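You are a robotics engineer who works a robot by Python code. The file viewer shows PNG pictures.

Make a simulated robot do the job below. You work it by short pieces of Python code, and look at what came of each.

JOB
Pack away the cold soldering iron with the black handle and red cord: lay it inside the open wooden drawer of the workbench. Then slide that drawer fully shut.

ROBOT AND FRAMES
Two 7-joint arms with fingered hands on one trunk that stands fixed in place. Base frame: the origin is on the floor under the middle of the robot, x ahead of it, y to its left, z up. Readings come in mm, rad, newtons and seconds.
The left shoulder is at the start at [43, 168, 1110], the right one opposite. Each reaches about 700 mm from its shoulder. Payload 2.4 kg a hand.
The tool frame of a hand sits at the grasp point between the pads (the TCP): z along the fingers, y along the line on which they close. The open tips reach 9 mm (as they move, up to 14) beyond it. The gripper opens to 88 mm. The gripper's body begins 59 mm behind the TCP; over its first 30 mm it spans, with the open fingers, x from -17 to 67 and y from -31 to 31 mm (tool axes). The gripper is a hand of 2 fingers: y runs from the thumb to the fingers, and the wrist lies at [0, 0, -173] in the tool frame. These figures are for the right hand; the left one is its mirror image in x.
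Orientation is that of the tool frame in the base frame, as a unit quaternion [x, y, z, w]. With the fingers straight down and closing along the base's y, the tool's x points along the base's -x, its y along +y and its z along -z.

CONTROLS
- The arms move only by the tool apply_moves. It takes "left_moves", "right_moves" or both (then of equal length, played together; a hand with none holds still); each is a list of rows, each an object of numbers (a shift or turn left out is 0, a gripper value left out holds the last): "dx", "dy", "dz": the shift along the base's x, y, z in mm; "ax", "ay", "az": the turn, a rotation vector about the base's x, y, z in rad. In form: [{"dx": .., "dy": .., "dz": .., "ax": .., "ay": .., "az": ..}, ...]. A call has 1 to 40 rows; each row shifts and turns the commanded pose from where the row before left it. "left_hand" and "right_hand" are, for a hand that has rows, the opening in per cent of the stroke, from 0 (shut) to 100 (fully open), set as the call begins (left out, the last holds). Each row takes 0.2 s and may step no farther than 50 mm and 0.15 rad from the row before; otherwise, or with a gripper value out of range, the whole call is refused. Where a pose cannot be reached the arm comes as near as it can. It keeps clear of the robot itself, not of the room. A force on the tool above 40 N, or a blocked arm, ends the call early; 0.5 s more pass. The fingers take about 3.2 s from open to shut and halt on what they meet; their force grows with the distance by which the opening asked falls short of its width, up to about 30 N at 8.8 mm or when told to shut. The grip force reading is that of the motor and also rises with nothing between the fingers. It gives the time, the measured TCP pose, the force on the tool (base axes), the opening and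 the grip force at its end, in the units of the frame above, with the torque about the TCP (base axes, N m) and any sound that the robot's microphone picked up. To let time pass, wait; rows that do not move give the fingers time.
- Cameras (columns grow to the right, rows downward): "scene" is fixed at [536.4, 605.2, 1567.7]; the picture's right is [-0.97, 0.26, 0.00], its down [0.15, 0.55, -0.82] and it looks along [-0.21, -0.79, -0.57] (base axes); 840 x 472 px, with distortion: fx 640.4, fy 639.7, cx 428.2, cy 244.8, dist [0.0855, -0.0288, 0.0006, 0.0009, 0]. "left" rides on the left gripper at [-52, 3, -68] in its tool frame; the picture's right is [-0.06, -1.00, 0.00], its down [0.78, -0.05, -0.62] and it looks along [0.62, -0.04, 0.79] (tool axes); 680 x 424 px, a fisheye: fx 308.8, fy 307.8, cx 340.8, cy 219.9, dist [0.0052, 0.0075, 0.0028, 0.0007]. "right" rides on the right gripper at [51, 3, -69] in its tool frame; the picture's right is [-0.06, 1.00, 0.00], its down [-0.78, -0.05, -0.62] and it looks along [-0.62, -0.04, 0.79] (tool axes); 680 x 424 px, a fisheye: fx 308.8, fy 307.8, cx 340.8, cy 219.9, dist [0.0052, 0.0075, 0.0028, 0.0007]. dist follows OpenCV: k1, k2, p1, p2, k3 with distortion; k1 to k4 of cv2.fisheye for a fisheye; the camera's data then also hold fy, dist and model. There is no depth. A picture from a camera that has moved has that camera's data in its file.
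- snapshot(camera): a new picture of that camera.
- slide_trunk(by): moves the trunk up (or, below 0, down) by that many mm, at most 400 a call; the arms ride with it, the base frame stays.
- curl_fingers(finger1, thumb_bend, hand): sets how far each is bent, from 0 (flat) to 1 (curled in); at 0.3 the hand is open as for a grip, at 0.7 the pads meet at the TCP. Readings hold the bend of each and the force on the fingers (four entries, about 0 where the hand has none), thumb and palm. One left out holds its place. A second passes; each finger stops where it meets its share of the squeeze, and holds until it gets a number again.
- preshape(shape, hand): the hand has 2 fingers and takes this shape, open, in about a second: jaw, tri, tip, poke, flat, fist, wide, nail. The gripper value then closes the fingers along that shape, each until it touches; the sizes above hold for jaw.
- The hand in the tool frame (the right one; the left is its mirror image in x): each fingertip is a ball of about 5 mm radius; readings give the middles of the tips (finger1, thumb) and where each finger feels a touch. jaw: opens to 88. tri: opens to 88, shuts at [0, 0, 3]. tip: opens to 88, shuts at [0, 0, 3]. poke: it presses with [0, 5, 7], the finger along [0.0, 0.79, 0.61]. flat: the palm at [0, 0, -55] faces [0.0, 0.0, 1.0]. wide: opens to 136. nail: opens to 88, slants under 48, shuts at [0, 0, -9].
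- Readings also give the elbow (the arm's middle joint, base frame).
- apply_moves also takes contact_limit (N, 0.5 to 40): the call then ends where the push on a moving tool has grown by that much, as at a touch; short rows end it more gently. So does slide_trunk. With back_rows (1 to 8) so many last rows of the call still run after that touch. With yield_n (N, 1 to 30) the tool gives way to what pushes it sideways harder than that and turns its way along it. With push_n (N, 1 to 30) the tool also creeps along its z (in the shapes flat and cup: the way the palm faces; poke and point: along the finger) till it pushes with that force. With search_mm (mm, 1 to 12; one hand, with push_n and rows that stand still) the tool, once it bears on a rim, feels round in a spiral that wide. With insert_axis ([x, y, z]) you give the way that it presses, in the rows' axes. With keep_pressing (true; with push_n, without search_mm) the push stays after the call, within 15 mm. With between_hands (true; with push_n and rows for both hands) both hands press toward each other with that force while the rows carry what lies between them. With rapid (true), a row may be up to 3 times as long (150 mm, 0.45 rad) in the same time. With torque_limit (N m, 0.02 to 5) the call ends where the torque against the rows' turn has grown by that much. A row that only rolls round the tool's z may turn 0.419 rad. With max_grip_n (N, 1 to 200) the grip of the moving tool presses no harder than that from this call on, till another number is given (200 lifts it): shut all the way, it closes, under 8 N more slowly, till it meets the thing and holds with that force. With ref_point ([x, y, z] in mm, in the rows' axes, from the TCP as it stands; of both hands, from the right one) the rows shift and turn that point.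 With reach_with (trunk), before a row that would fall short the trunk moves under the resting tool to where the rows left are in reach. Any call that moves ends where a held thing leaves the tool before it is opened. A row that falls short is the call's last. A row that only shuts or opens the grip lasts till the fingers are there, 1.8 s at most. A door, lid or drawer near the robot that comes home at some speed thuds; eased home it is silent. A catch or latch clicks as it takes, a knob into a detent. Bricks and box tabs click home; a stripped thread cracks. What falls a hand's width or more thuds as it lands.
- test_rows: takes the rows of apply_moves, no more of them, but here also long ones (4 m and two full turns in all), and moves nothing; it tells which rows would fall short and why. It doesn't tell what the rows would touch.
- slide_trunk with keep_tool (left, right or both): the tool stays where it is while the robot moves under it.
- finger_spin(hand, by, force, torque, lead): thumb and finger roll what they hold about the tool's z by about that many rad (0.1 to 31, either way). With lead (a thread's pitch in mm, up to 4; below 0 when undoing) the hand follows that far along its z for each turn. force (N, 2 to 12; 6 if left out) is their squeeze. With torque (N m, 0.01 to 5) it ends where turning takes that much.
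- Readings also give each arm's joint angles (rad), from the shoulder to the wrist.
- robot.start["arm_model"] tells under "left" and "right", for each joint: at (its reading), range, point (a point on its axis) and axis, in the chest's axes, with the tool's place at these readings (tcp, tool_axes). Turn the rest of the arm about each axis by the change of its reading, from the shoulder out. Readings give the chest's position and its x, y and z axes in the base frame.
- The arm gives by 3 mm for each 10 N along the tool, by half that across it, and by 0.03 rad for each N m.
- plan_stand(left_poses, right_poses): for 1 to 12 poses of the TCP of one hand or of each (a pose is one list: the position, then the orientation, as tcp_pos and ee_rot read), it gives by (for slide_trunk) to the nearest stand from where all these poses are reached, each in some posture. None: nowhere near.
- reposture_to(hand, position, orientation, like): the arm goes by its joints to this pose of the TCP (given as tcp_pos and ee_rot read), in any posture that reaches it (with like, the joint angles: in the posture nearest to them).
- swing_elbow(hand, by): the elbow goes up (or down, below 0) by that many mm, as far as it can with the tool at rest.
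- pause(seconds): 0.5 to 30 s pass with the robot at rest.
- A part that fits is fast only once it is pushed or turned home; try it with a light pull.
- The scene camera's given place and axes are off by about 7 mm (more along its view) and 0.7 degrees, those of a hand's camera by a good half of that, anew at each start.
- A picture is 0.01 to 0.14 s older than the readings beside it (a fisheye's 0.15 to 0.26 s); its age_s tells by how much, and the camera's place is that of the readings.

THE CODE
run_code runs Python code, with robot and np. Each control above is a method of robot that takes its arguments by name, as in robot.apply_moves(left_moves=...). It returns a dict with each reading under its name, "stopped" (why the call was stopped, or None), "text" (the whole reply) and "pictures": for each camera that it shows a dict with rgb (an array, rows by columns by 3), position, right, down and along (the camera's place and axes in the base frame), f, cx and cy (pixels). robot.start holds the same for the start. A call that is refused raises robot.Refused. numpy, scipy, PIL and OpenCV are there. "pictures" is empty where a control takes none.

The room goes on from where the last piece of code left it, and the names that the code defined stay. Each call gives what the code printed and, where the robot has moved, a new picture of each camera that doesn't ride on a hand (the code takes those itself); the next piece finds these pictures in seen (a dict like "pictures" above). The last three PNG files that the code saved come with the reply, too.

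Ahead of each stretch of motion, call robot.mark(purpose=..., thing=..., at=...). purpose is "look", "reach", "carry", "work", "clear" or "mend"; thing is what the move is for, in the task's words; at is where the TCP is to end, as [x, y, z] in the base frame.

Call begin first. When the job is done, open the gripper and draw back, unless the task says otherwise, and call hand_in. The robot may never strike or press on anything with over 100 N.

Request:
begin()

```text
The code runs in /workdir/runs/start0.
time_s: 0.0
left_tcp_pos: [355.7, -47.9, 1176.2]
left_ee_rot: [0.0, 1.0, 0.001, -0.001]
left_wrist_force: [0.9, -0.9, 0.1]
left_torque: [-0.01, -0.04, 0.05]
left_grip_width: 87.9
left_grip_force: 0.0
left_shape: jaw
left_bend: [0.3, 0.3]
left_finger forces: [0.1, 0.0, 0.1, 0.0, 0.0, 0.0]
left_fingertips: [[0.4, 49.7, 3.0], [0.6, -50.6, 3.5]]
left_joint angles: [2.105, 0.087, -1.241, 1.312, -1.201, 2.011, -0.188]
left_elbow: [285.6, 166.4, 1232.3]
right_tcp_pos: [244.8, -262.6, 1163.8]
right_ee_rot: [-0.001, 1.0, 0.0, -0.001]
right_wrist_force: [-0.5, 0.1, -0.5]
right_torque: [-0.01, 0.0, 0.04]
right_grip_width: 88.1
right_grip_force: 0.0
right_shape: jaw
right_bend: [0.3, 0.3]
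right_finger forces: [0.0, 0.1, 0.0, 0.0, 0.1, 0.0]
right_fingertips: [[-0.4, 49.2, 4.0], [-0.4, -48.9, 2.6]]
right_joint angles: [2.957, 1.234, -2.086, 2.063, 2.279, -2.012, -0.689]
right_elbow: [84.8, -413.6, 1214.7]
trunk travel left (down, up): [-341.0, 509.0]
chest position: [26.1, -1.9, 1111.5]
chest axes: [[0.9955, 0.0003, -0.0944], [-0.0002, 1.0, 0.0015], [0.0944, -0.0015, 0.9955]]
at 0 s; pictures: scene
```

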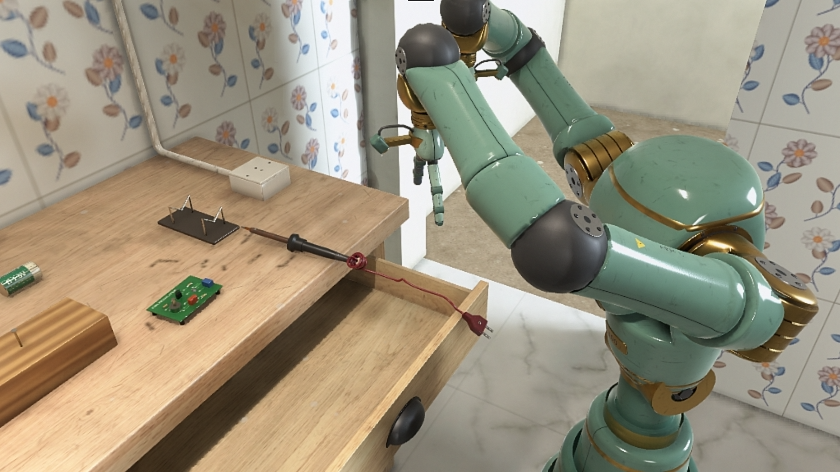

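```python
from PIL import Image
import cv2, json
print(robot.start.keys())
print(robot.start['arm_model'])
P={}
for c in ['scene','left','right']:
    r=robot.snapshot(camera=c)
    p=r['pictures'][c]; P[c]=p
    print(c,{k:v for k,v in p.items() if k!='rgb'})
    im=Image.fromarray(p['rgb']); im=im.resize((im.width*2,im.height*2),Image.LANCZOS); im.save(f'{c}0.png')
```

```text
dict_keys(['stopped', 'text', 'time_s', 'left_tcp_pos', 'left_ee_rot', 'left_wrist_force', 'left_torque', 'left_grip_width', 'left_grip_force', 'left_shape', 'left_bend', 'left_finger forces', 'left_fingertips', 'left_joint angles', 'left_elbow', 'right_tcp_pos', 'right_ee_rot', 'right_wrist_force', 'right_torque', 'right_grip_width', 'right_grip_force', 'right_shape', 'right_bend', 'right_finger forces', 'right_fingertips', 'right_joint angles', 'right_elbow', 'trunk travel left (down, up)', 'chest position', 'chest axes', 'pictures', 'arm_model'])
{'left': {'at': [2.10504, 0.08762, -1.2418, 1.31249, -1.20079, 2.00975, -0.1878], 'range': [[-1.15192, 2.96706], [-0.40143, 2.56563], [-2.56563, 2.56563], [0.03491, 2.51327], [-2.86234, 2.86234], [-2.00713, 2.00713], [-3.00197, 3.00197]], 'point': [[16.6, 105.4, 0.0], [16.6, 169.5, -0.1], [86.0, 176.7, 41.3], [245.5, 167.5, 146.5], [279.0, 105.5, 193.0], [300.7, -45.3, 267.9], [306.0, -45.4, 213.2]], 'axis': [[-0.0001, -1.0, 0.0015], [-0.5117, 0.0014, 0.8591], [-0.8559, -0.0882, -0.5096], [0.5085, -0.3232, -0.7981], [-0.1275, 0.8884, -0.441], [0.9778, 0.1871, 0.0942], [-0.0963, 0.0018, 0.9954]], 'slides': [False, False, False, False, False, False, False], 'tcp': [317.3, -45.6, 95.6], 'tool_axes': [[-0.9954, -0.0004, -0.0963], [-0.0002, 1.0, -0.0019], [0.0963, -0.0018, -0.9954]]}, 'right': {'at': [2.95589, 1.23377, -2.08532, 2.06263, 2.27923, -2.01289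, -0.68906], 'range': [[-1.15192, 2.96706], [-0.40143, 2.56563], [-2.56563, 2.56563], [0.03491, 2.51327], [-2.86234, 2.86234], [-2.00713, 2.00713], [-3.00197, 3.00197]], 'point': [[16.6, -102.1, 0.3], [16.6, -166.1, 0.4], [21.4, -242.7, 26.9], [50.2, -413.3, 108.5], [102.1, -376.5, 163.9], [192.1, -257.6, 245.2], [197.4, -257.8, 190.4]], 'axis': [[-0.0001, -1.0, 0.0015], [0.9834, -0.0004, -0.1816], [0.0599, -0.9433, 0.3266], [-0.7717, 0.1637, 0.6145], [0.5298, 0.7, 0.4788], [0.7692, -0.6344, 0.0764], [0.0962, -0.0031, -0.9954]], 'slides': [False, False, False, False, False, False, False], 'tcp': [208.7, -258.2, 72.9], 'tool_axes': [[-0.9954, -0.0018, -0.0962], [-0.0015, 1.0, -0.0033], [0.0962, -0.0031, -0.9954]]}}
scene {'position': array([ 536.4,  605.2, 1567.7]), 'right': array([-0.9663,  0.2573,  0.    ]), 'down': array([ 0.1464,  0.5498, -0.8224]), 'along': array([-0.2116, -0.7947, -0.569 ]), 'f': 640.4, 'cx': 428.2, 'cy': 244.8, 'fy': 639.7, 'dist': array([ 0.0855, -0.0288,  0.0006,  0.0009,  0.    ]), 'model': 'radial', 'age_s': 0.104}
left {'position': array([ 407.6,  -47.1, 1243.4]), 'right': array([ 6.21e-02, -9.98e-01, -2.00e-04]), 'down': array([-0.7828, -0.0488,  0.6204]), 'along': array([-0.6192, -0.0384, -0.7843]), 'f': 308.8, 'cx': 340.8, 'cy': 219.9, 'fy': 307.8, 'dist': array([0.0052, 0.0075, 0.0028, 0.0007]), 'model': 'fisheye', 'age_s': 0.221}
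right {'position': array([ 194.3, -258.2, 1231.6]), 'right': array([6.000e-02, 9.982e-01, 8.000e-04]), 'down': array([ 0.7848, -0.0477,  0.6179]), 'along': array([ 0.6168, -0.0365, -0.7862]), 'f': 308.8, 'cx': 340.8, 'cy': 219.9, 'fy': 307.8, 'dist': array([0.0052, 0.0075, 0.0028, 0.0007]), 'model': 'fisheye', 'age_s': 0.212}
at 0 s; pictures: scene0.png, left0.png, right0.png
```

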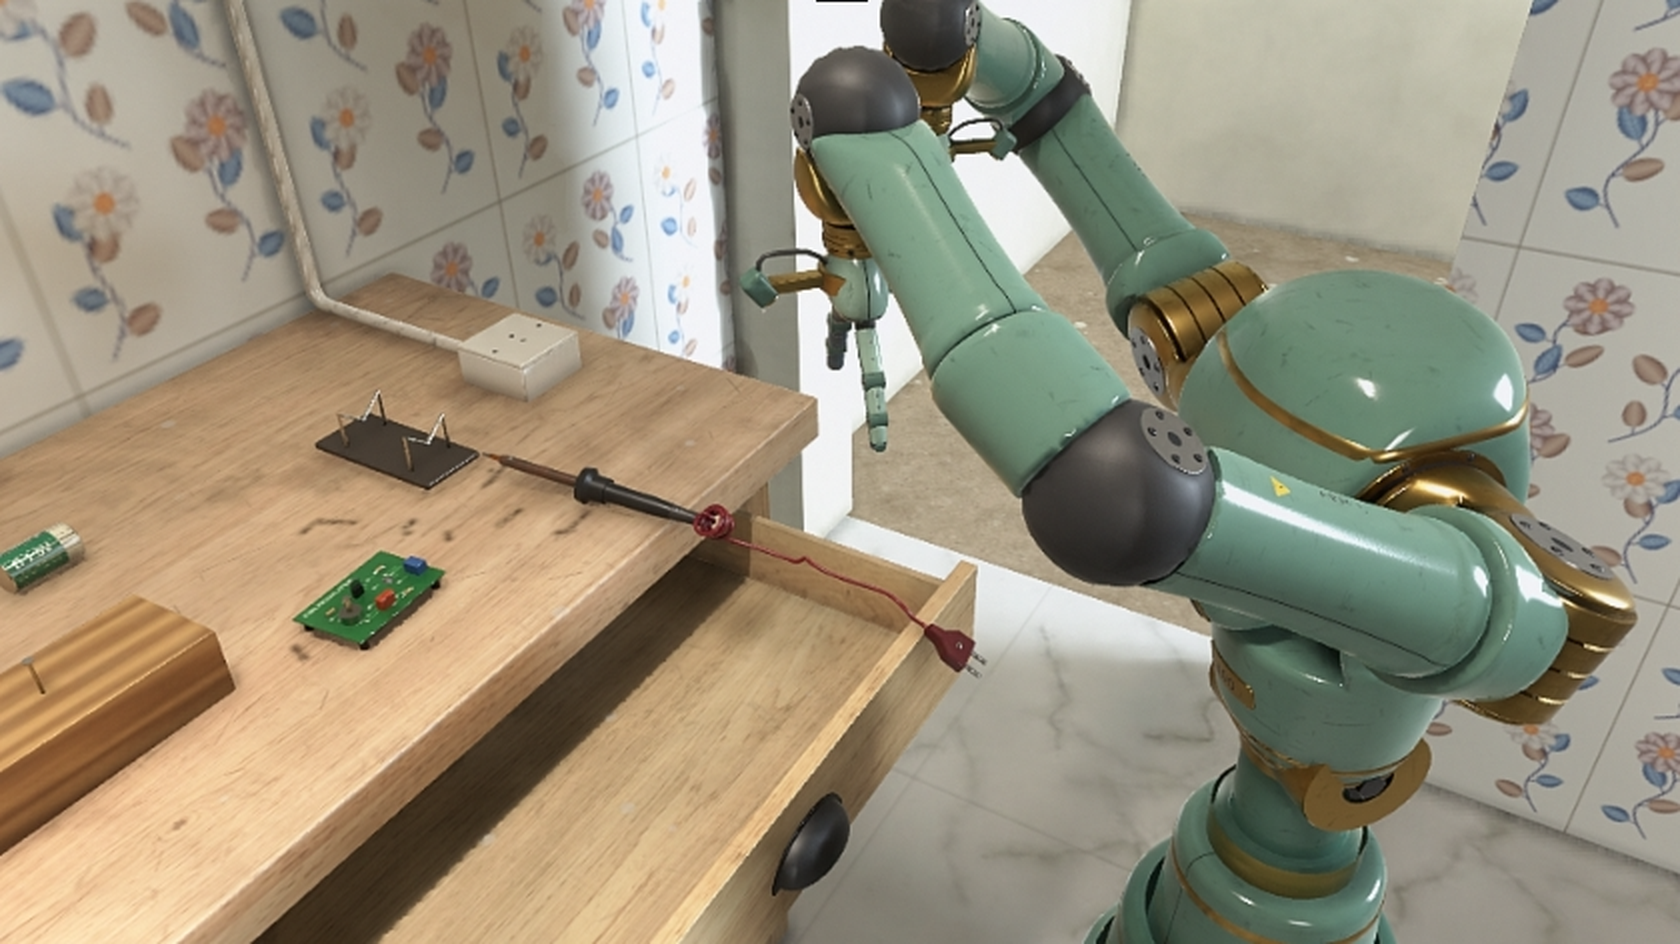

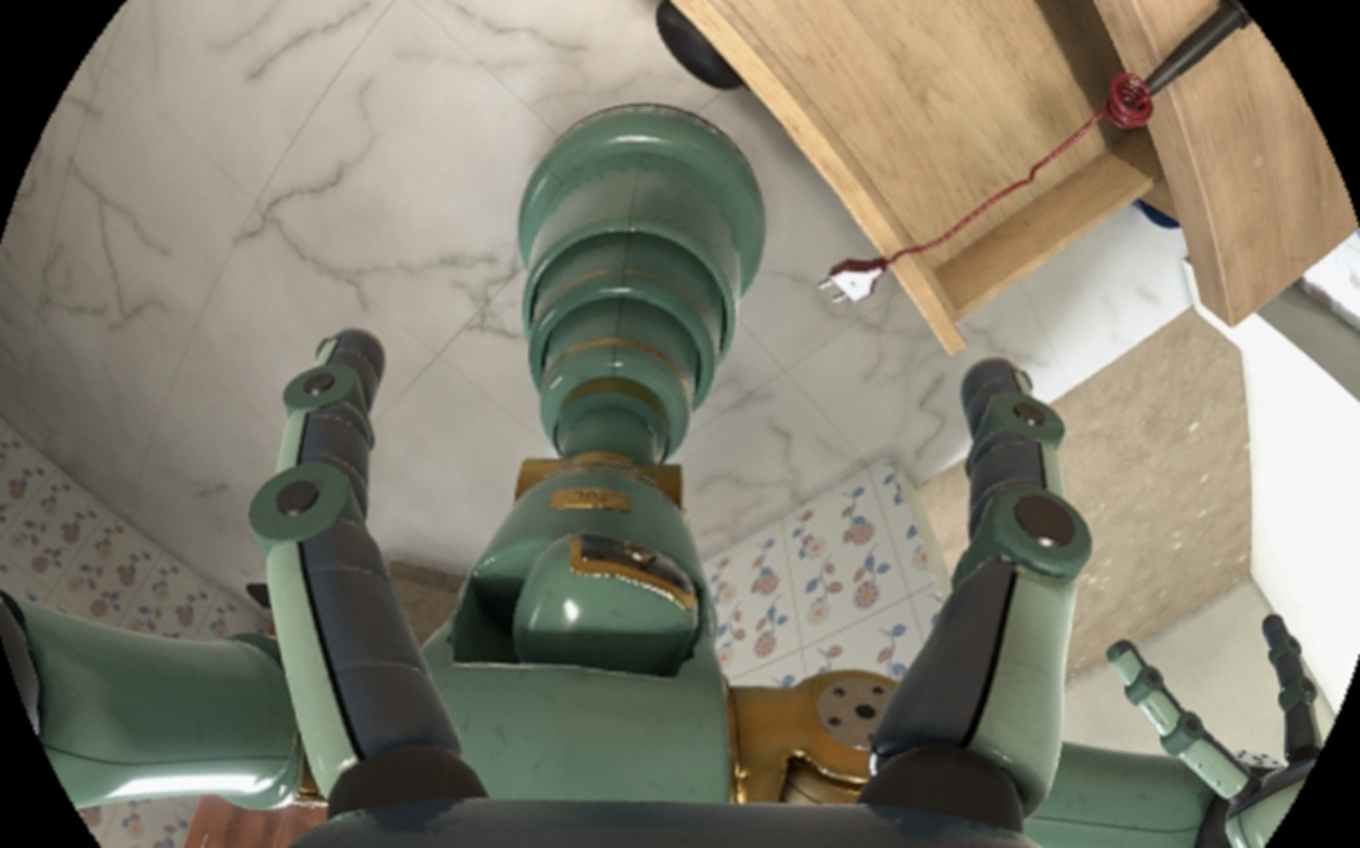

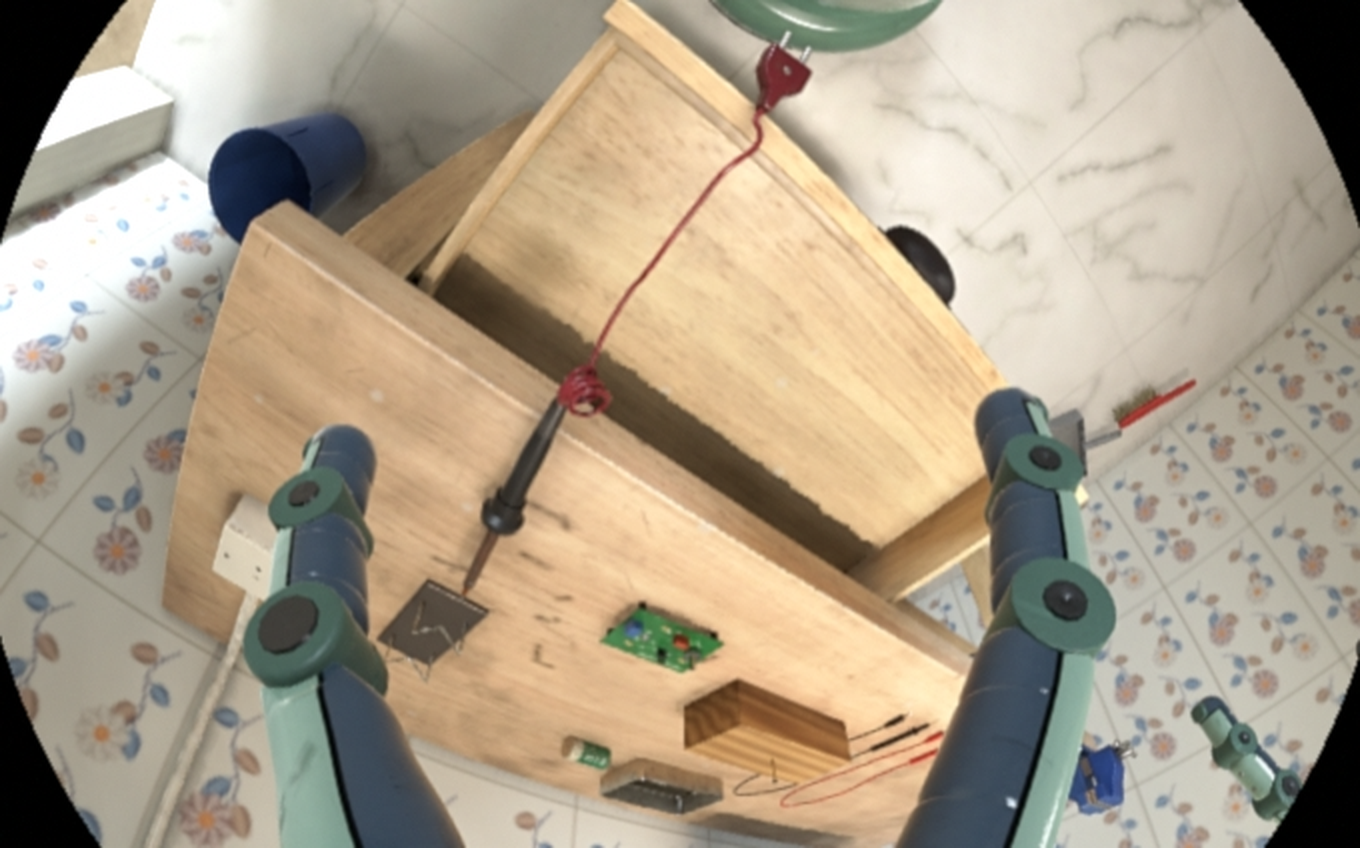

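```python
def K(p): return np.array([[p['f'],0,p['cx']],[0,p['fy'],p['cy']],[0,0,1.]])
def Rm(p): return np.stack([p['right'],p['down'],p['along']],1).astype(float)
def ray(p,uv):
    a=np.array(uv,float).reshape(1,1,2)
    if p['model']=='fisheye': n=cv2.fisheye.undistortPoints(a,K(p),np.array(p['dist'],float)).ravel()
    else: n=cv2.undistortPoints(a,K(p),np.array(p['dist'],float)).ravel()
    d=Rm(p)@np.array([n[0],n[1],1]); return np.array(p['position'],float),d/np.linalg.norm(d)
def proj(p,X):
    X=np.atleast_2d(np.array(X,float)); Xc=(X-p['position'])@Rm(p)
    if p['model']=='fisheye':
        r=np.hypot(Xc[:,0],Xc[:,1]); th=np.arctan2(r,Xc[:,2]); k=p['dist']
        td=th*(1+k[0]*th**2+k[1]*th**4+k[2]*th**6+k[3]*th**8)
        return np.stack([p['f']*td*Xc[:,0]/r+p['cx'],p['fy']*td*Xc[:,1]/r+p['cy']],1)
    return cv2.projectPoints(Xc,np.zeros(3),np.zeros(3),K(p),np.array(p['dist'],float))[0].reshape(-1,2)
def tri(obs):
    A=np.zeros((3,3));b=np.zeros(3);rs=[]
    for p,uv in obs:
        o,d=ray(p,uv);M=np.eye(3)-np.outer(d,d);A+=M;b+=M@o;rs.append((o,M))
    X=np.linalg.solve(A,b)
    return X.round(1),[round(float(np.linalg.norm(M@(X-o))),1) for o,M in rs]
def onz(p,uv,z):
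    o,d=ray(p,uv); return o+d*(z-o[2])/d[2]
def crop(p,box,s,name,grid=20):
    from PIL import ImageDraw
    im=Image.fromarray(p['rgb']).crop(box); im=im.resize((im.width*s,im.height*s),Image.BICUBIC)
    d=ImageDraw.Draw(im)
    if grid:
      for x in range((box[0]//grid+1)*grid,box[2],grid):
        X=(x-box[0]+.5)*s; d.line([X,0,X,8],fill='yellow'); d.text((X+2,8),str(x),fill='blue')
      for y in range((box[1]//grid+1)*grid,box[3],grid):
        Y=(y-box[1]+.5)*s; d.line([0,Y,8,Y],fill='yellow'); d.text((10,Y-4),str(y),fill='blue')
    im.save(name)
crop(P['scene'],(220,180,520,360),5,'a.png')
crop(P['right'],(190,0,450,320),4,'b.png')
crop(P['left'],(380,0,680,200),5,'c.png')
S,L,R=P['scene'],P['left'],P['right']
h=lambda x,y:(x/2-.25,y/2-.25)
print('coil',tri([(S,h(713,521)),(L,h(1129,99)),(R,h(584,391))]))
print('plug',tri([(S,h(952,648)),(L,h(856,280)),(R,h(782,76))]))
print('collar',tri([(S,h(587,484)),(R,h(502,515))]))
print('tip',tri([(S,h(485,454)),(R,h(463,597))]))
print('bench corner top',tri([(S,h(816,399)),(L,h(1233,326)),(R,h(255,219))]))
print('drawer front corner outer',tri([(S,h(976,568)),(L,h(952,354)),(R,h(621,-3))]))
print('drawer front corner inner',tri([(S,h(962,561)),(L,h(965,345)),(R,h(605,17))]))
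```

```text
coil (array([ 420.8, -337.5,  881.6]), [0.9, 2.3, 1.5])
plug (array([ 231.8, -195. ,  807.7]), [4.6, 1.8, 3.4])
collar (array([ 526.7, -421.2,  889.7]), [3.1, 3.1])
tip (array([ 615.5, -479.8,  903.4]), [5.0, 5.0])
bench corner top (array([ 268.4, -568.6,  855. ]), [1.7, 2.4, 0.9])
drawer front corner outer (array([ 174.1, -295.6,  809.4]), [4.8, 1.2, 4.2])
drawer front corner inner (array([ 185.5, -305.5,  811.8]), [4.4, 2.7, 3.1])
at 0 s; pictures: a.png, b.png, c.png
```

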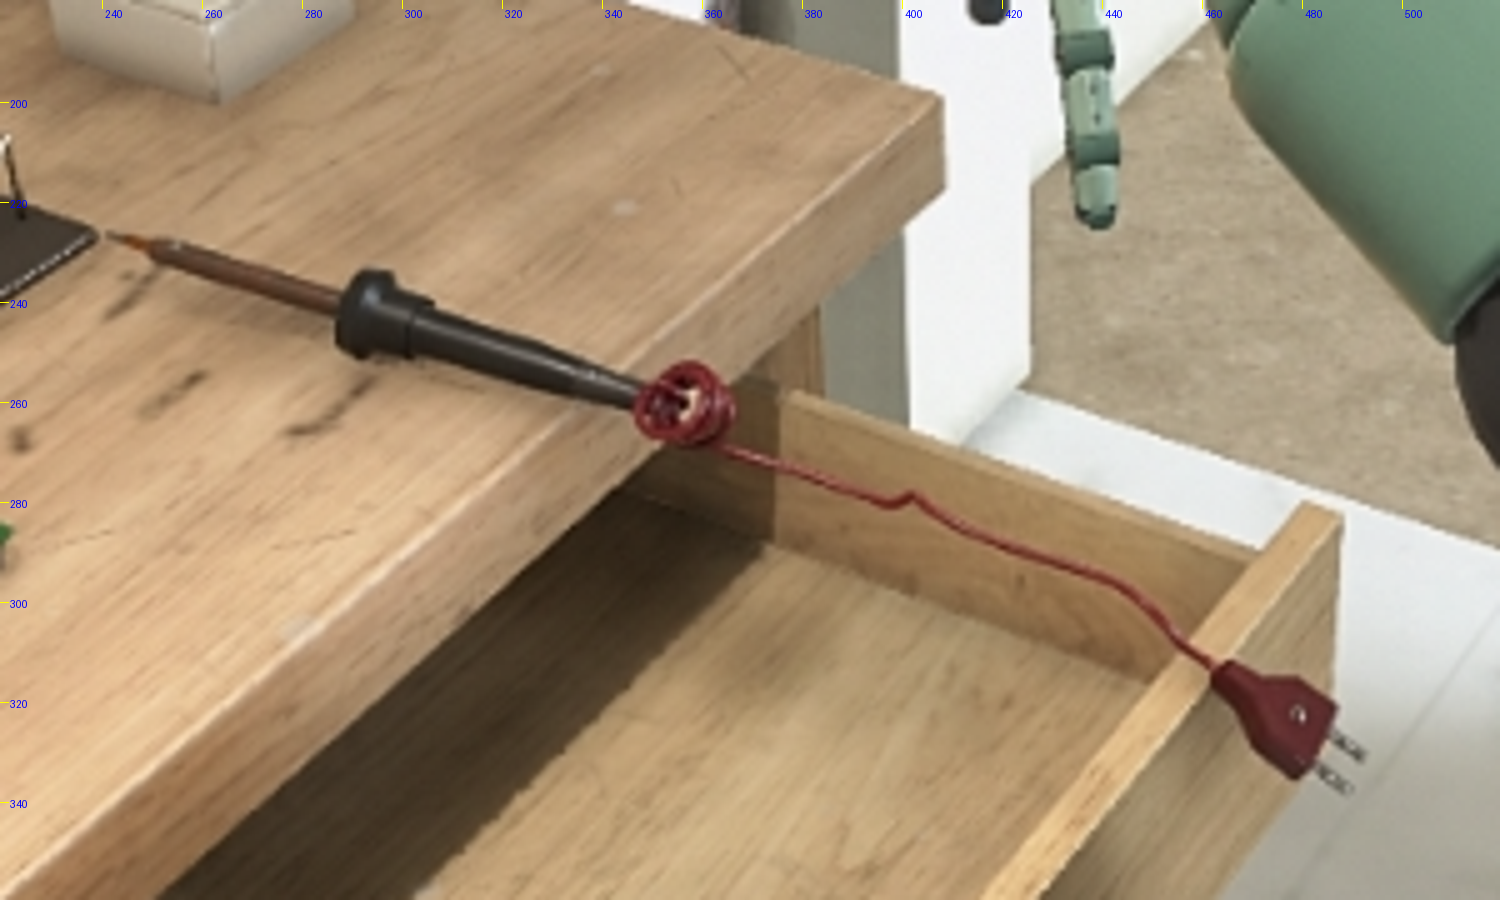

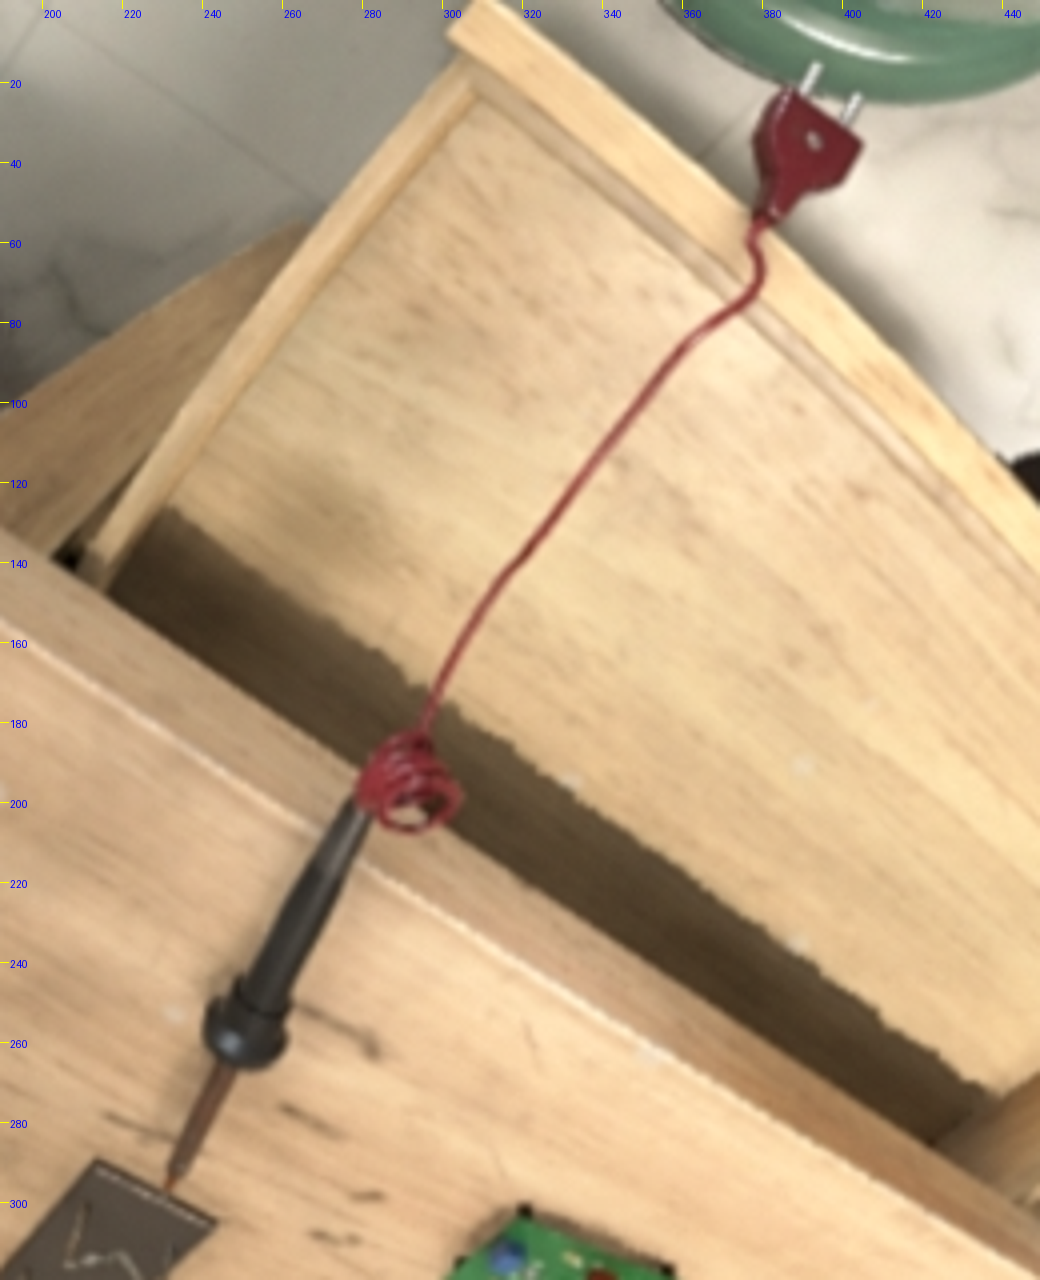

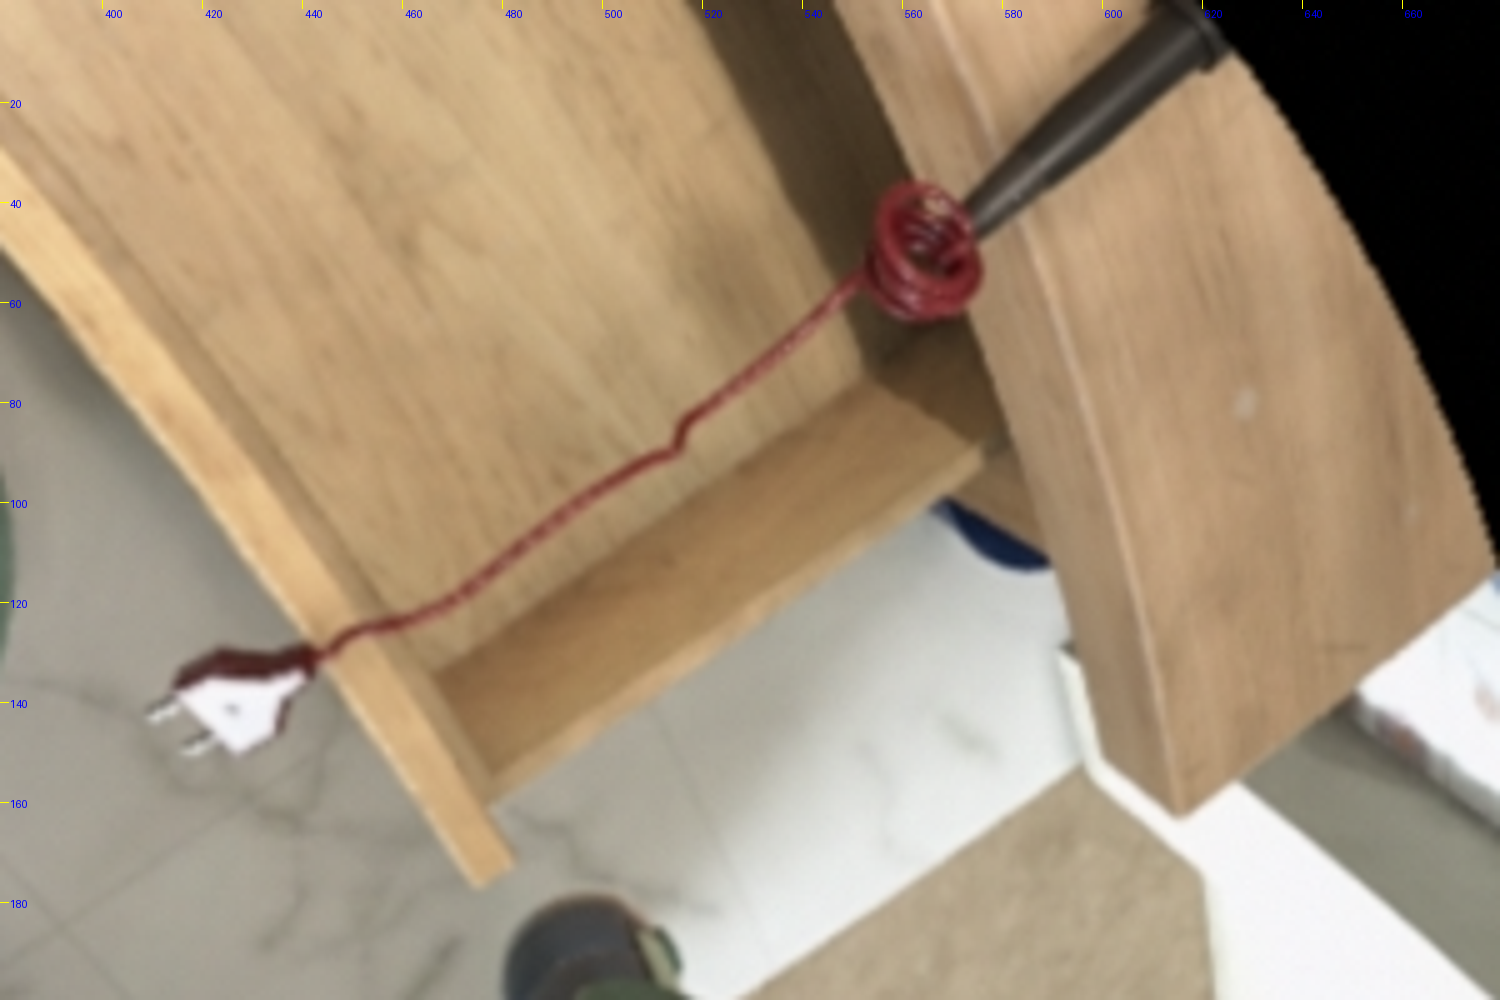

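```python
crop(P['right'],(380,90,600,380),4,'a.png')
crop(P['scene'],(100,240,500,472),4,'b.png')
crop(P['right'],(70,80,380,400),4,'c.png')
```

```text
at 0 s; pictures: a.png, b.png, c.png
```

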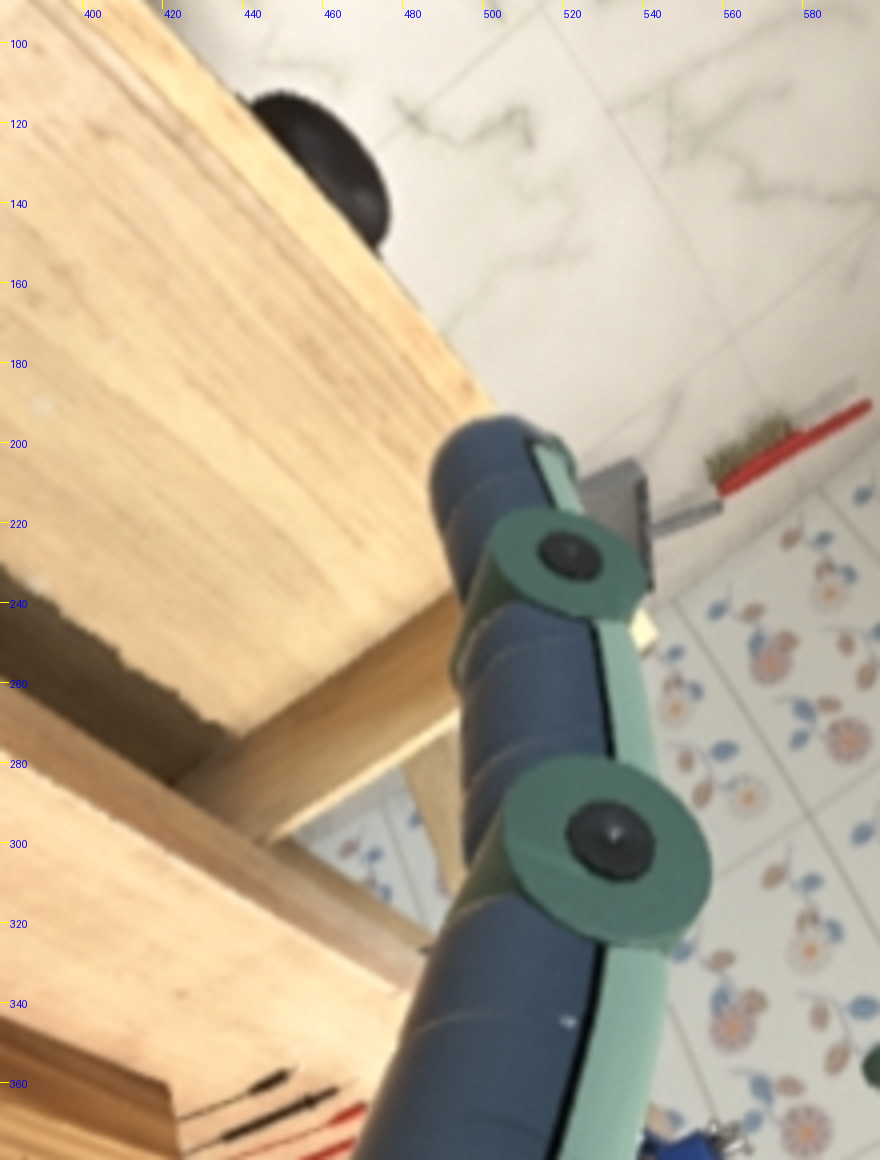

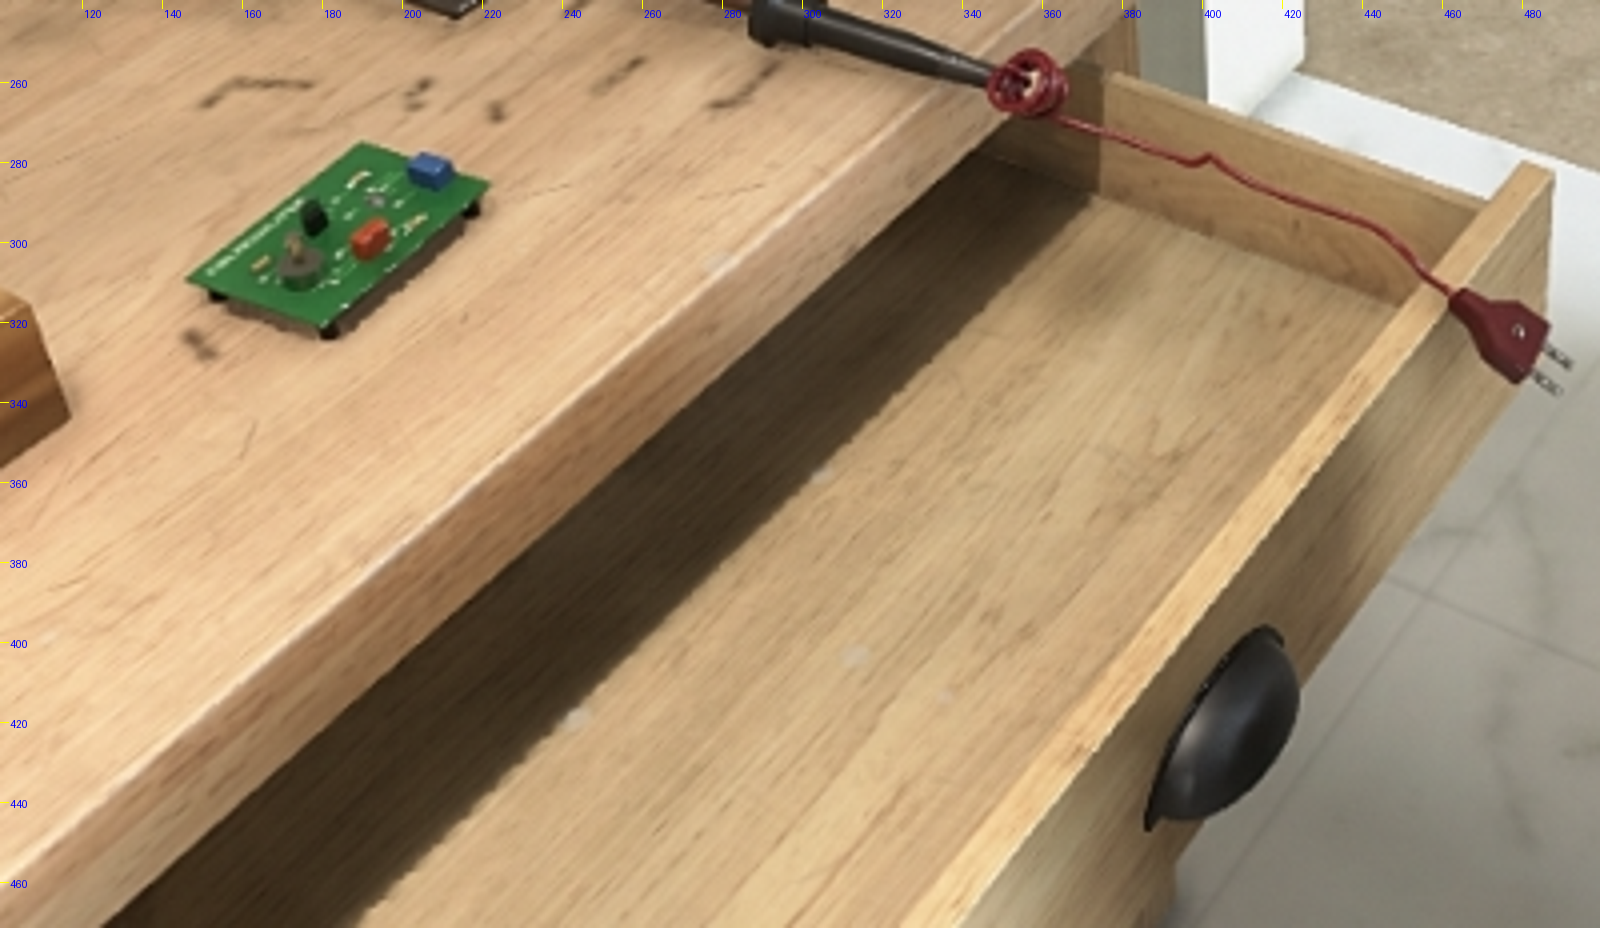

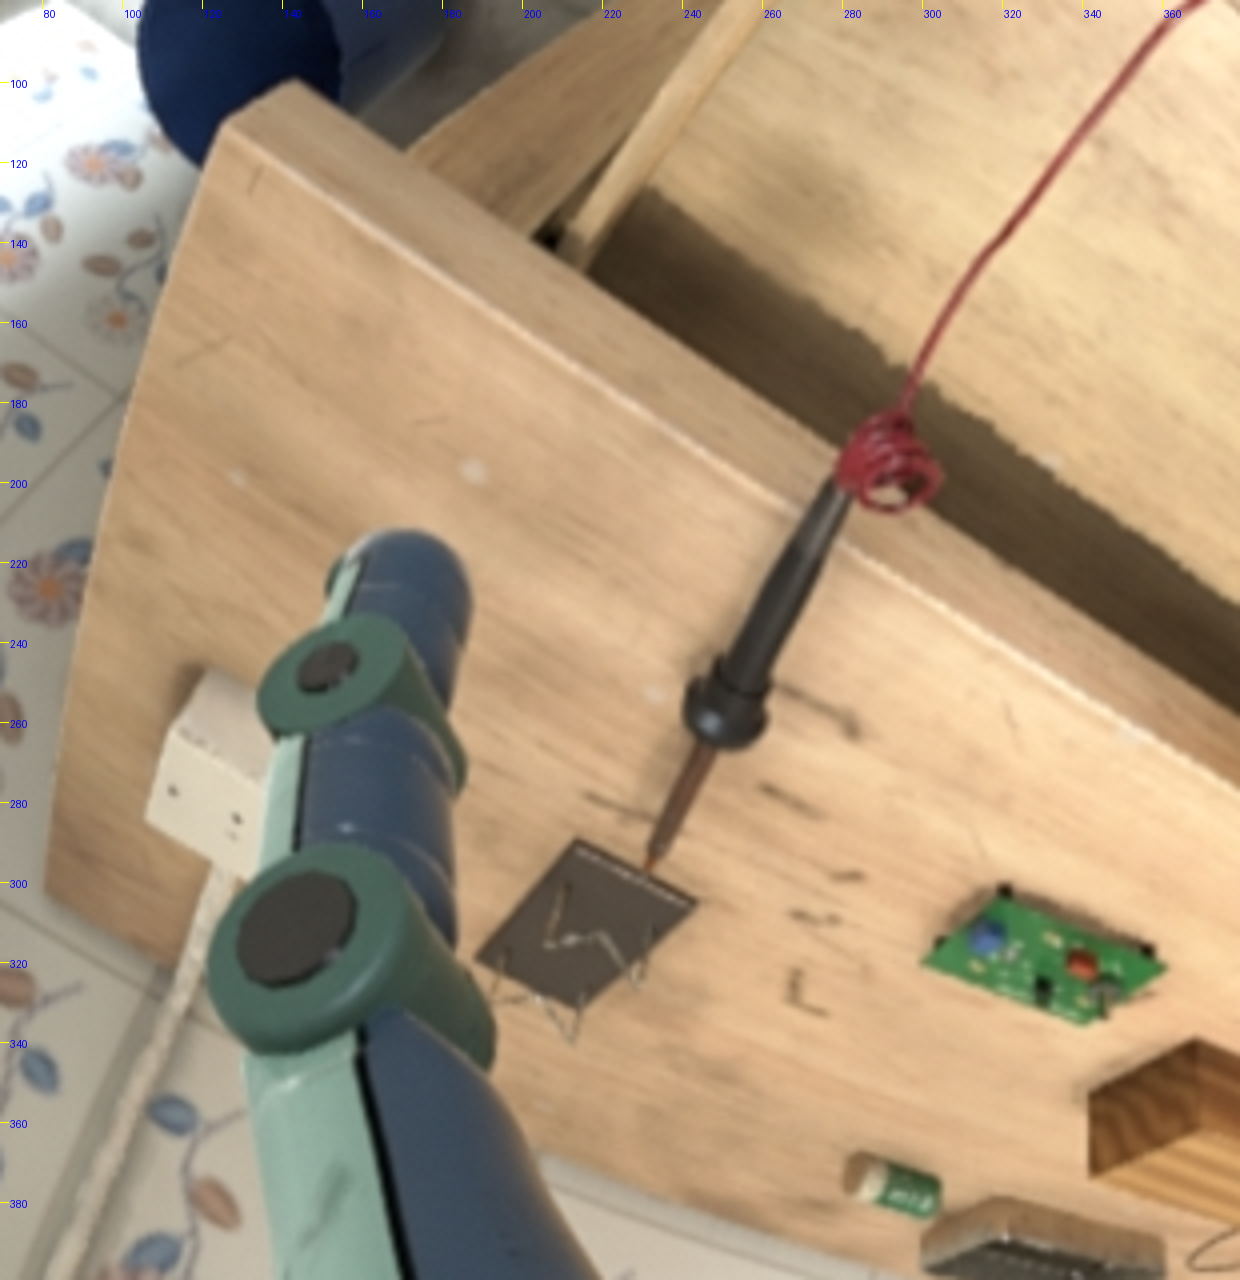

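```python
from scipy.optimize import least_squares
from scipy.spatial.transform import Rotation as Rot
def cf(x0,y0,s): return lambda X,Y:(x0+X/s-.5,y0+Y/s-.5)
Sa,Sb,Rb,Ra,Rc,Lc=cf(220,180,5),cf(100,240,4),cf(190,0,4),cf(380,90,4),cf(70,80,4),cf(380,0,5)
pts={
'bc':({'S':Sa(943,97),'L':Lc(1181,820),'R':Rc(224,125)},'top'),
'bcb':({'S':Sa(945,188),'L':Lc(1102,757),'R':Rc(296,78)},None),
'w1':({'S':Sa(624,208),'L':Lc(1245,403),'R':Rc(474,470)},'top'),
'w2':({'S':Sa(601,69),'L':Lc(1411,512),'R':Rc(238,478)},'top'),
'w3':({'S':Sa(296,630),'R':Rc(1129,737)},'top'),
'm1':({'S':Sb(496,111),'R':Rc(848,877)},'top'),
'm2':({'S':Sb(314,84),'R':Rc(797,970)},'top'),
'f1':({'S':Sb(855,657),'R':Rb(803,765)},'floor'),
'f2':({'S':Sb(577,718),'R':Rb(797,944)},'floor'),
'f3':({'S':Sb(822,475),'R':Rb(572,783)},'floor'),
'do':({'S':Sa(1342,514),'L':Lc(480,888)},'front'),
'di':({'S':Sa(1307,501),'L':Lc(514,863),'R':Rb(447,35)},'front'),
'screw':({'S':Sa(1298,713),'L':Lc(232,710),'R':Rb(814,140)},None),
'pin1':({'S':Sa(1365,757),'L':Lc(183,751),'R':Rb(818,63)},None),
'pin2':({'S':Sa(1352,791),'L':Lc(148,718),'R':Rb(858,95)},None),
'tip':({'S':Sa(105,234),'R':Rc(645,874)},None),
'tipbase':({'S':Sa(155,249),'R':Rc(656,854)},None),
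'collar':({'S':Sa(367,313),'R':Rc(726,712)},None),
'coil':({'S':Sa(686,404),'L':Lc(925,251),'R':Rc(889,462)},None),
'hend':({'S':Sa(637,393),'L':Lc(972,222),'R':Rc(840,487)},None),
'plugneck':({'S':Sa(1216,668),'L':Lc(315,660),'R':Rb(765,220)},None),
'p2':({'S':Sb(362,142),'R':Rc(921,962)},'pcb'),
'p3':({'S':Sb(186,279),'R':Rc(1085,1026)},'pcb'),
'p4':({'S':Sb(325,322),'R':Rc(1168,967)},'pcb'),
'st1':({'S':Sa(98,236),'R':Rc(577,840)},None),
}
def adj(p,v):
    q=dict(p); Rr=Rot.from_rotvec(v[3:]).as_matrix()
    q['position']=p['position']+v[:3]
    for k in ['right','down','along']: q[k]=Rr@p[k]
    return q
def bundle(cams,pts,sig):
    names=list(pts); cn=list(cams); planes=sorted({v[1] for v in pts.values() if v[1]})
    X0=np.array([tri([(cams[c],uv) for c,uv in pts[n][0].items()])[0] for n in names])
    z0=[np.mean([X0[i,2] for i,n in enumerate(names) if pts[n][1]==pl]) for pl in planes]
    x0=np.r_[np.zeros(6*len(cn)),X0.ravel(),z0]
    def un(x):
        C={c:adj(cams[c],x[6*i:6*i+6]) for i,c in enumerate(cn)}
        X=x[6*len(cn):6*len(cn)+3*len(names)].reshape(-1,3)
        return C,X,dict(zip(planes,x[len(x)-len(planes):]))
    def res(x):
        C,X,Z=un(x); r=[]
        for i,c in enumerate(cn): r+=list(x[6*i:6*i+3]/sig[c][0])+list(x[6*i+3:6*i+6]/sig[c][1])
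        for i,n in enumerate(names):
            for c,uv in pts[n][0].items(): r+=list((proj(C[c],X[i])[0]-uv)/0.6)
            if pts[n][1]: r.append((X[i,2]-Z[pts[n][1]])/0.5)
        return np.array(r)
    s=least_squares(res,x0,loss='soft_l1',x_scale='jac')
    C,X,Z=un(s.x)
    for i,c in enumerate(cn): print(c,s.x[6*i:6*i+3].round(1),np.degrees(s.x[6*i+3:6*i+6]).round(2))
    for i,n in enumerate(names): print(n,X[i].round(1),[round(float(np.linalg.norm(proj(C[c],X[i])[0]-uv)),1) for c,uv in pts[n][0].items()])
    print(Z)
    return C,dict(zip(names,X)),Z
sig={'S':(5,0.008),'L':(2.5,0.005),'R':(2.5,0.005)}
C,X,Z=bundle({'S':S,'L':L,'R':R},pts,sig)
zt=Z['top']
e=[onz(C['S'],Sb(0,876),zt),onz(C['S'],Sb(500,462),zt),onz(C['R'],Rc(1240,792),zt),onz(C['R'],Ra(400,995),zt),X['bc']]
for q in e[:-1]: print(q.round(1),np.degrees(np.arctan2(*(q-X['bc'])[[1,0]])))
zf=Z['front']
for q in [onz(C['S'],Sb(955,926),zf),onz(C['R'],Ra(658,635),zf),onz(C['L'],Lc(0,245),zf)]: print(q.round(1),np.degrees(np.arctan2(*(q-X['do'])[[1,0]])),np.linalg.norm(q-X['do']))
```

```text
S [-0.8  1.   4.6] [-0.16 -0.04 -0.35]
L [-3.6 -0.2  1.6] [-0.59  0.19  0.02]
R [ 5.2 -0.  -4.6] [ 0.3   0.3  -0.06]
bc [ 267.1 -545.7  879.7] [0.6, 0.2, 0.2]
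bcb [ 266.4 -546.6  830.9] [0.3, 0.2, 0.3]
w1 [ 411.9 -491.9  879.7] [0.3, 0.3, 0.2]
w2 [ 404.2 -604.5  879.8] [0.1, 0.4, 0.4]
w3 [ 559.7 -260.2  879.7] [0.5, 0.3]
m1 [ 646.6 -393.8  879.8] [0.1, 0.1]
m2 [ 725.3 -437.4  879.8] [0.1, 0.3]
f1 [ 527.7 -178.   718.9] [0.1, 0.1]
f2 [ 643.1 -177.1  719. ] [0.2, 0.3]
f3 [ 530.2 -291.9  719. ] [0.3, 0.4]
do [ 174.1 -292.5  824.4] [0.3, 0.2]
di [ 185.3 -302.7  824.4] [0.3, 0.2, 0.4]
screw [ 226.2 -192.5  820.7] [0.1, 0.3, 0.2]
pin1 [ 201.1 -187.   798.8] [0.5, 0.3, 0.3]
pin2 [ 211.5 -173.5  797.4] [0.1, 0.2, 0.1]
tip [ 609.3 -476.3  908.9] [0.7, 0.6]
tipbase [ 592.4 -464.5  908.9] [0.5, 0.4]
collar [ 519.4 -414.9  898. ] [0.1, 0.1]
coil [ 414.5 -333.8  892.2] [0.2, 0.5, 0.4]
hend [ 427.9 -353.8  884.9] [0.9, 0.1, 0.4]
plugneck [ 250.8 -210.2  833. ] [0.2, 0.3, 0.2]
p2 [ 699.7 -366.7  893. ] [0.1, 0.2]
p3 [ 764.1 -290.8  893. ] [0.1, 0.1]
p4 [ 709.9 -247.5  893.1] [0.1, 0.1]
st1 [ 615.3 -519.4  883.5] [0.0, 0.0]
{'floor': np.float64(718.9838363456191), 'front': np.float64(824.3864456282806), 'pcb': np.float64(893.059606034284), 'top': np.float64(879.7589408001784)}
[797.7 -15.6 879.8] 44.97255354710775
[ 646.8 -162.7  879.8] 45.25009823332212
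[ 597.5 -214.7  879.8] 45.04829044931262
[858.5  43.5 879.8] 44.89059866761283
[509.8  45.5 824.4] 45.19965042100295 476.3970292448846
[616.6 151.3 824.4] 45.08771613864903 626.7120326761476
[ 358.9 -104.9  824.4] 45.441299676295294 263.2602869719509
at 0 s; pictures: none, as the robot has not moved
```

```python
ang=np.radians(45.1)
U=np.array([np.cos(ang),np.sin(ang),0]);V=np.array([np.sin(ang),-np.cos(ang),0]);O=X['bc']*[1,1,0]
tob=lambda p:np.array([(p-O)@U,(p-O)@V,p[2]])
frb=lambda u,v,z:O+u*U+v*V+np.array([0,0,z])
for n in X: print(n,tob(X[n]).round(1))
zfl=Z['floor']
print('floor/right side',[tob(onz(C[c],uv,zfl)).round(1) for c,uv in [('S',Sb(1400,305)),('S',Sb(1100,196)),('L',Lc(433,677)),('L',Lc(865,380)),('R',Rb(480,100))]])
print('floor/left side',[tob(onz(C[c],uv,zfl)).round(1) for c,uv in [('R',Ra(245,733)),('R',Ra(450,592)),('R',Ra(170,783))]])
def onpl(p,uv,n,c):
    o,d=ray(p,uv); t=(c-(o-O)@n)/(d@n); return o+t*d
print('floor/front', [tob(onz(C[c],uv,zfl)).round(1) for c,uv in [('L',Lc(433,677)),('L',Lc(0,115)),('R',Rb(480,100)),('R',Rb(900,455))]])
print('front left corner',tob(onz(C['R'],Ra(658,635),zf)))
u0=tob(onz(C['S'],Sb(1400,305),zfl))[0]
print('side top',tob(onpl(C['S'],Sb(1480,213),U,u0)),tob(onpl(C['L'],Lc(980,447),U,u0)))
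vf=tob(X['do'])[1]
for uv in [(1147,828),(1268,626),(1283,640),(1195,700),(1543,380),(1300,690),(1178,862)]: print('front face',uv,tob(onpl(C['S'],Sb(*uv),V,vf)).round(1))
print('robot',tob(np.zeros(3)),tob(np.array([43,-168,1110.])),tob(np.array([43,168,1110.])))
def ortho(p,z,ur,vr,s,name):
    from PIL import ImageDraw
    us=np.arange(ur[1],ur[0],-1/s);vs=np.arange(vr[1],vr[0],-1/s)
    uu,vv=np.meshgrid(us,vs);W=O+uu.reshape(-1,1)*U+vv.reshape(-1,1)*V+[0,0,z]
    m=proj(p,W).reshape(*uu.shape,2).astype(np.float32)
    im=Image.fromarray(cv2.remap(p['rgb'],m[...,0],m[...,1],cv2.INTER_CUBIC));d=ImageDraw.Draw(im)
    for u in range(ur[0],ur[1],50):
        d.text(((ur[1]-u)*s,2),str(u),fill='blue')
        for v in range(vr[0],vr[1],50):
            x,y=(ur[1]-u)*s,(vr[1]-v)*s; d.line([x-3,y,x+3,y],fill='blue');d.line([x,y-3,x,y+3],fill='blue')
    for v in range(vr[0],vr[1],50): d.text((2,(vr[1]-v)*s),str(v),fill='blue')
    im.save(name)
ortho(C['R'],890,(-50,850),(-350,400),1.4,'a.png')
ortho(C['R'],zfl,(-50,850),(-350,400),1.4,'b.png')
```

```text
bc [  0.    0.  879.7]
bcb [-1.200e+00  2.000e-01  8.309e+02]
w1 [140.3  64.6 879.7]
w2 [ 55.1 138.6 879.8]
w3 [408.7   5.8 879.7]
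m1 [375.4 161.6 879.8]
m2 [400.1 248.1 879.8]
f1 [444.4 -74.9 718.9]
f2 [526.5   6.2 719. ]
f3 [365.5   7.2 719. ]
do [ 113.7 -244.6  824.4]
di [ 114.3 -229.5  824.4]
screw [ 221.2 -278.3  820.7]
pin1 [ 207.5 -300.   798.8]
pin2 [ 224.4 -302.1  797.4]
tip [290.7 193.4 908.9]
tipbase [287.1 173.1 908.9]
collar [270.7  86.4 898. ]
coil [254.1 -45.1 892.2]
hend [249.4 -21.5 884.9]
plugneck [ 226.1 -248.3  833. ]
p2 [432.  180.1 893. ]
p3 [531.3 172.1 893. ]
p4 [523.7 103.2 893.1]
st1 [264.3 228.1 883.5]
floor/right side [array([ 127.2, -171.3,  719. ]), array([128.1,   9.8, 719. ]), array([ 128. , -211.5,  719. ]), array([126.7,   9.3, 719. ]), array([ 130.6, -211. ,  719. ])]
floor/left side [array([723.1,   4.3, 719. ]), array([ 726.5, -154.3,  719. ]), array([723. ,  66.6, 719. ])]
floor/front [array([ 128. , -211.5,  719. ]), array([ 393. , -215.7,  719. ]), array([ 130.6, -211. ,  719. ]), array([ 360.3, -215.3,  719. ])]
front left corner [ 740.41054308 -244.42420607  824.38644563]
side top [ 127.17156582 -213.47532308  795.26111169] [127.17156582   3.83471622 799.22407484]
front face (1147, 828) [ 474.8 -244.6  746. ]
front face (1268, 626) [ 381.8 -244.6  769.2]
front face (1283, 640) [ 369.9 -244.6  749.4]
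front face (1195, 700) [ 437.8 -244.6  781.3]
front face (1543, 380) [ 110.3 -244.6  688. ]
front face (1300, 690) [ 356.1 -244.6  705. ]
front face (1178, 862) [ 454.7 -244.6  702.8]
robot [ 197.9569652  -574.37936882    0.        ] [ 109.30835    -425.33433193 1110.        ] [ 347.31053548 -662.50717968 1110.        ]
at 0 s; pictures: a.png, b.png
```

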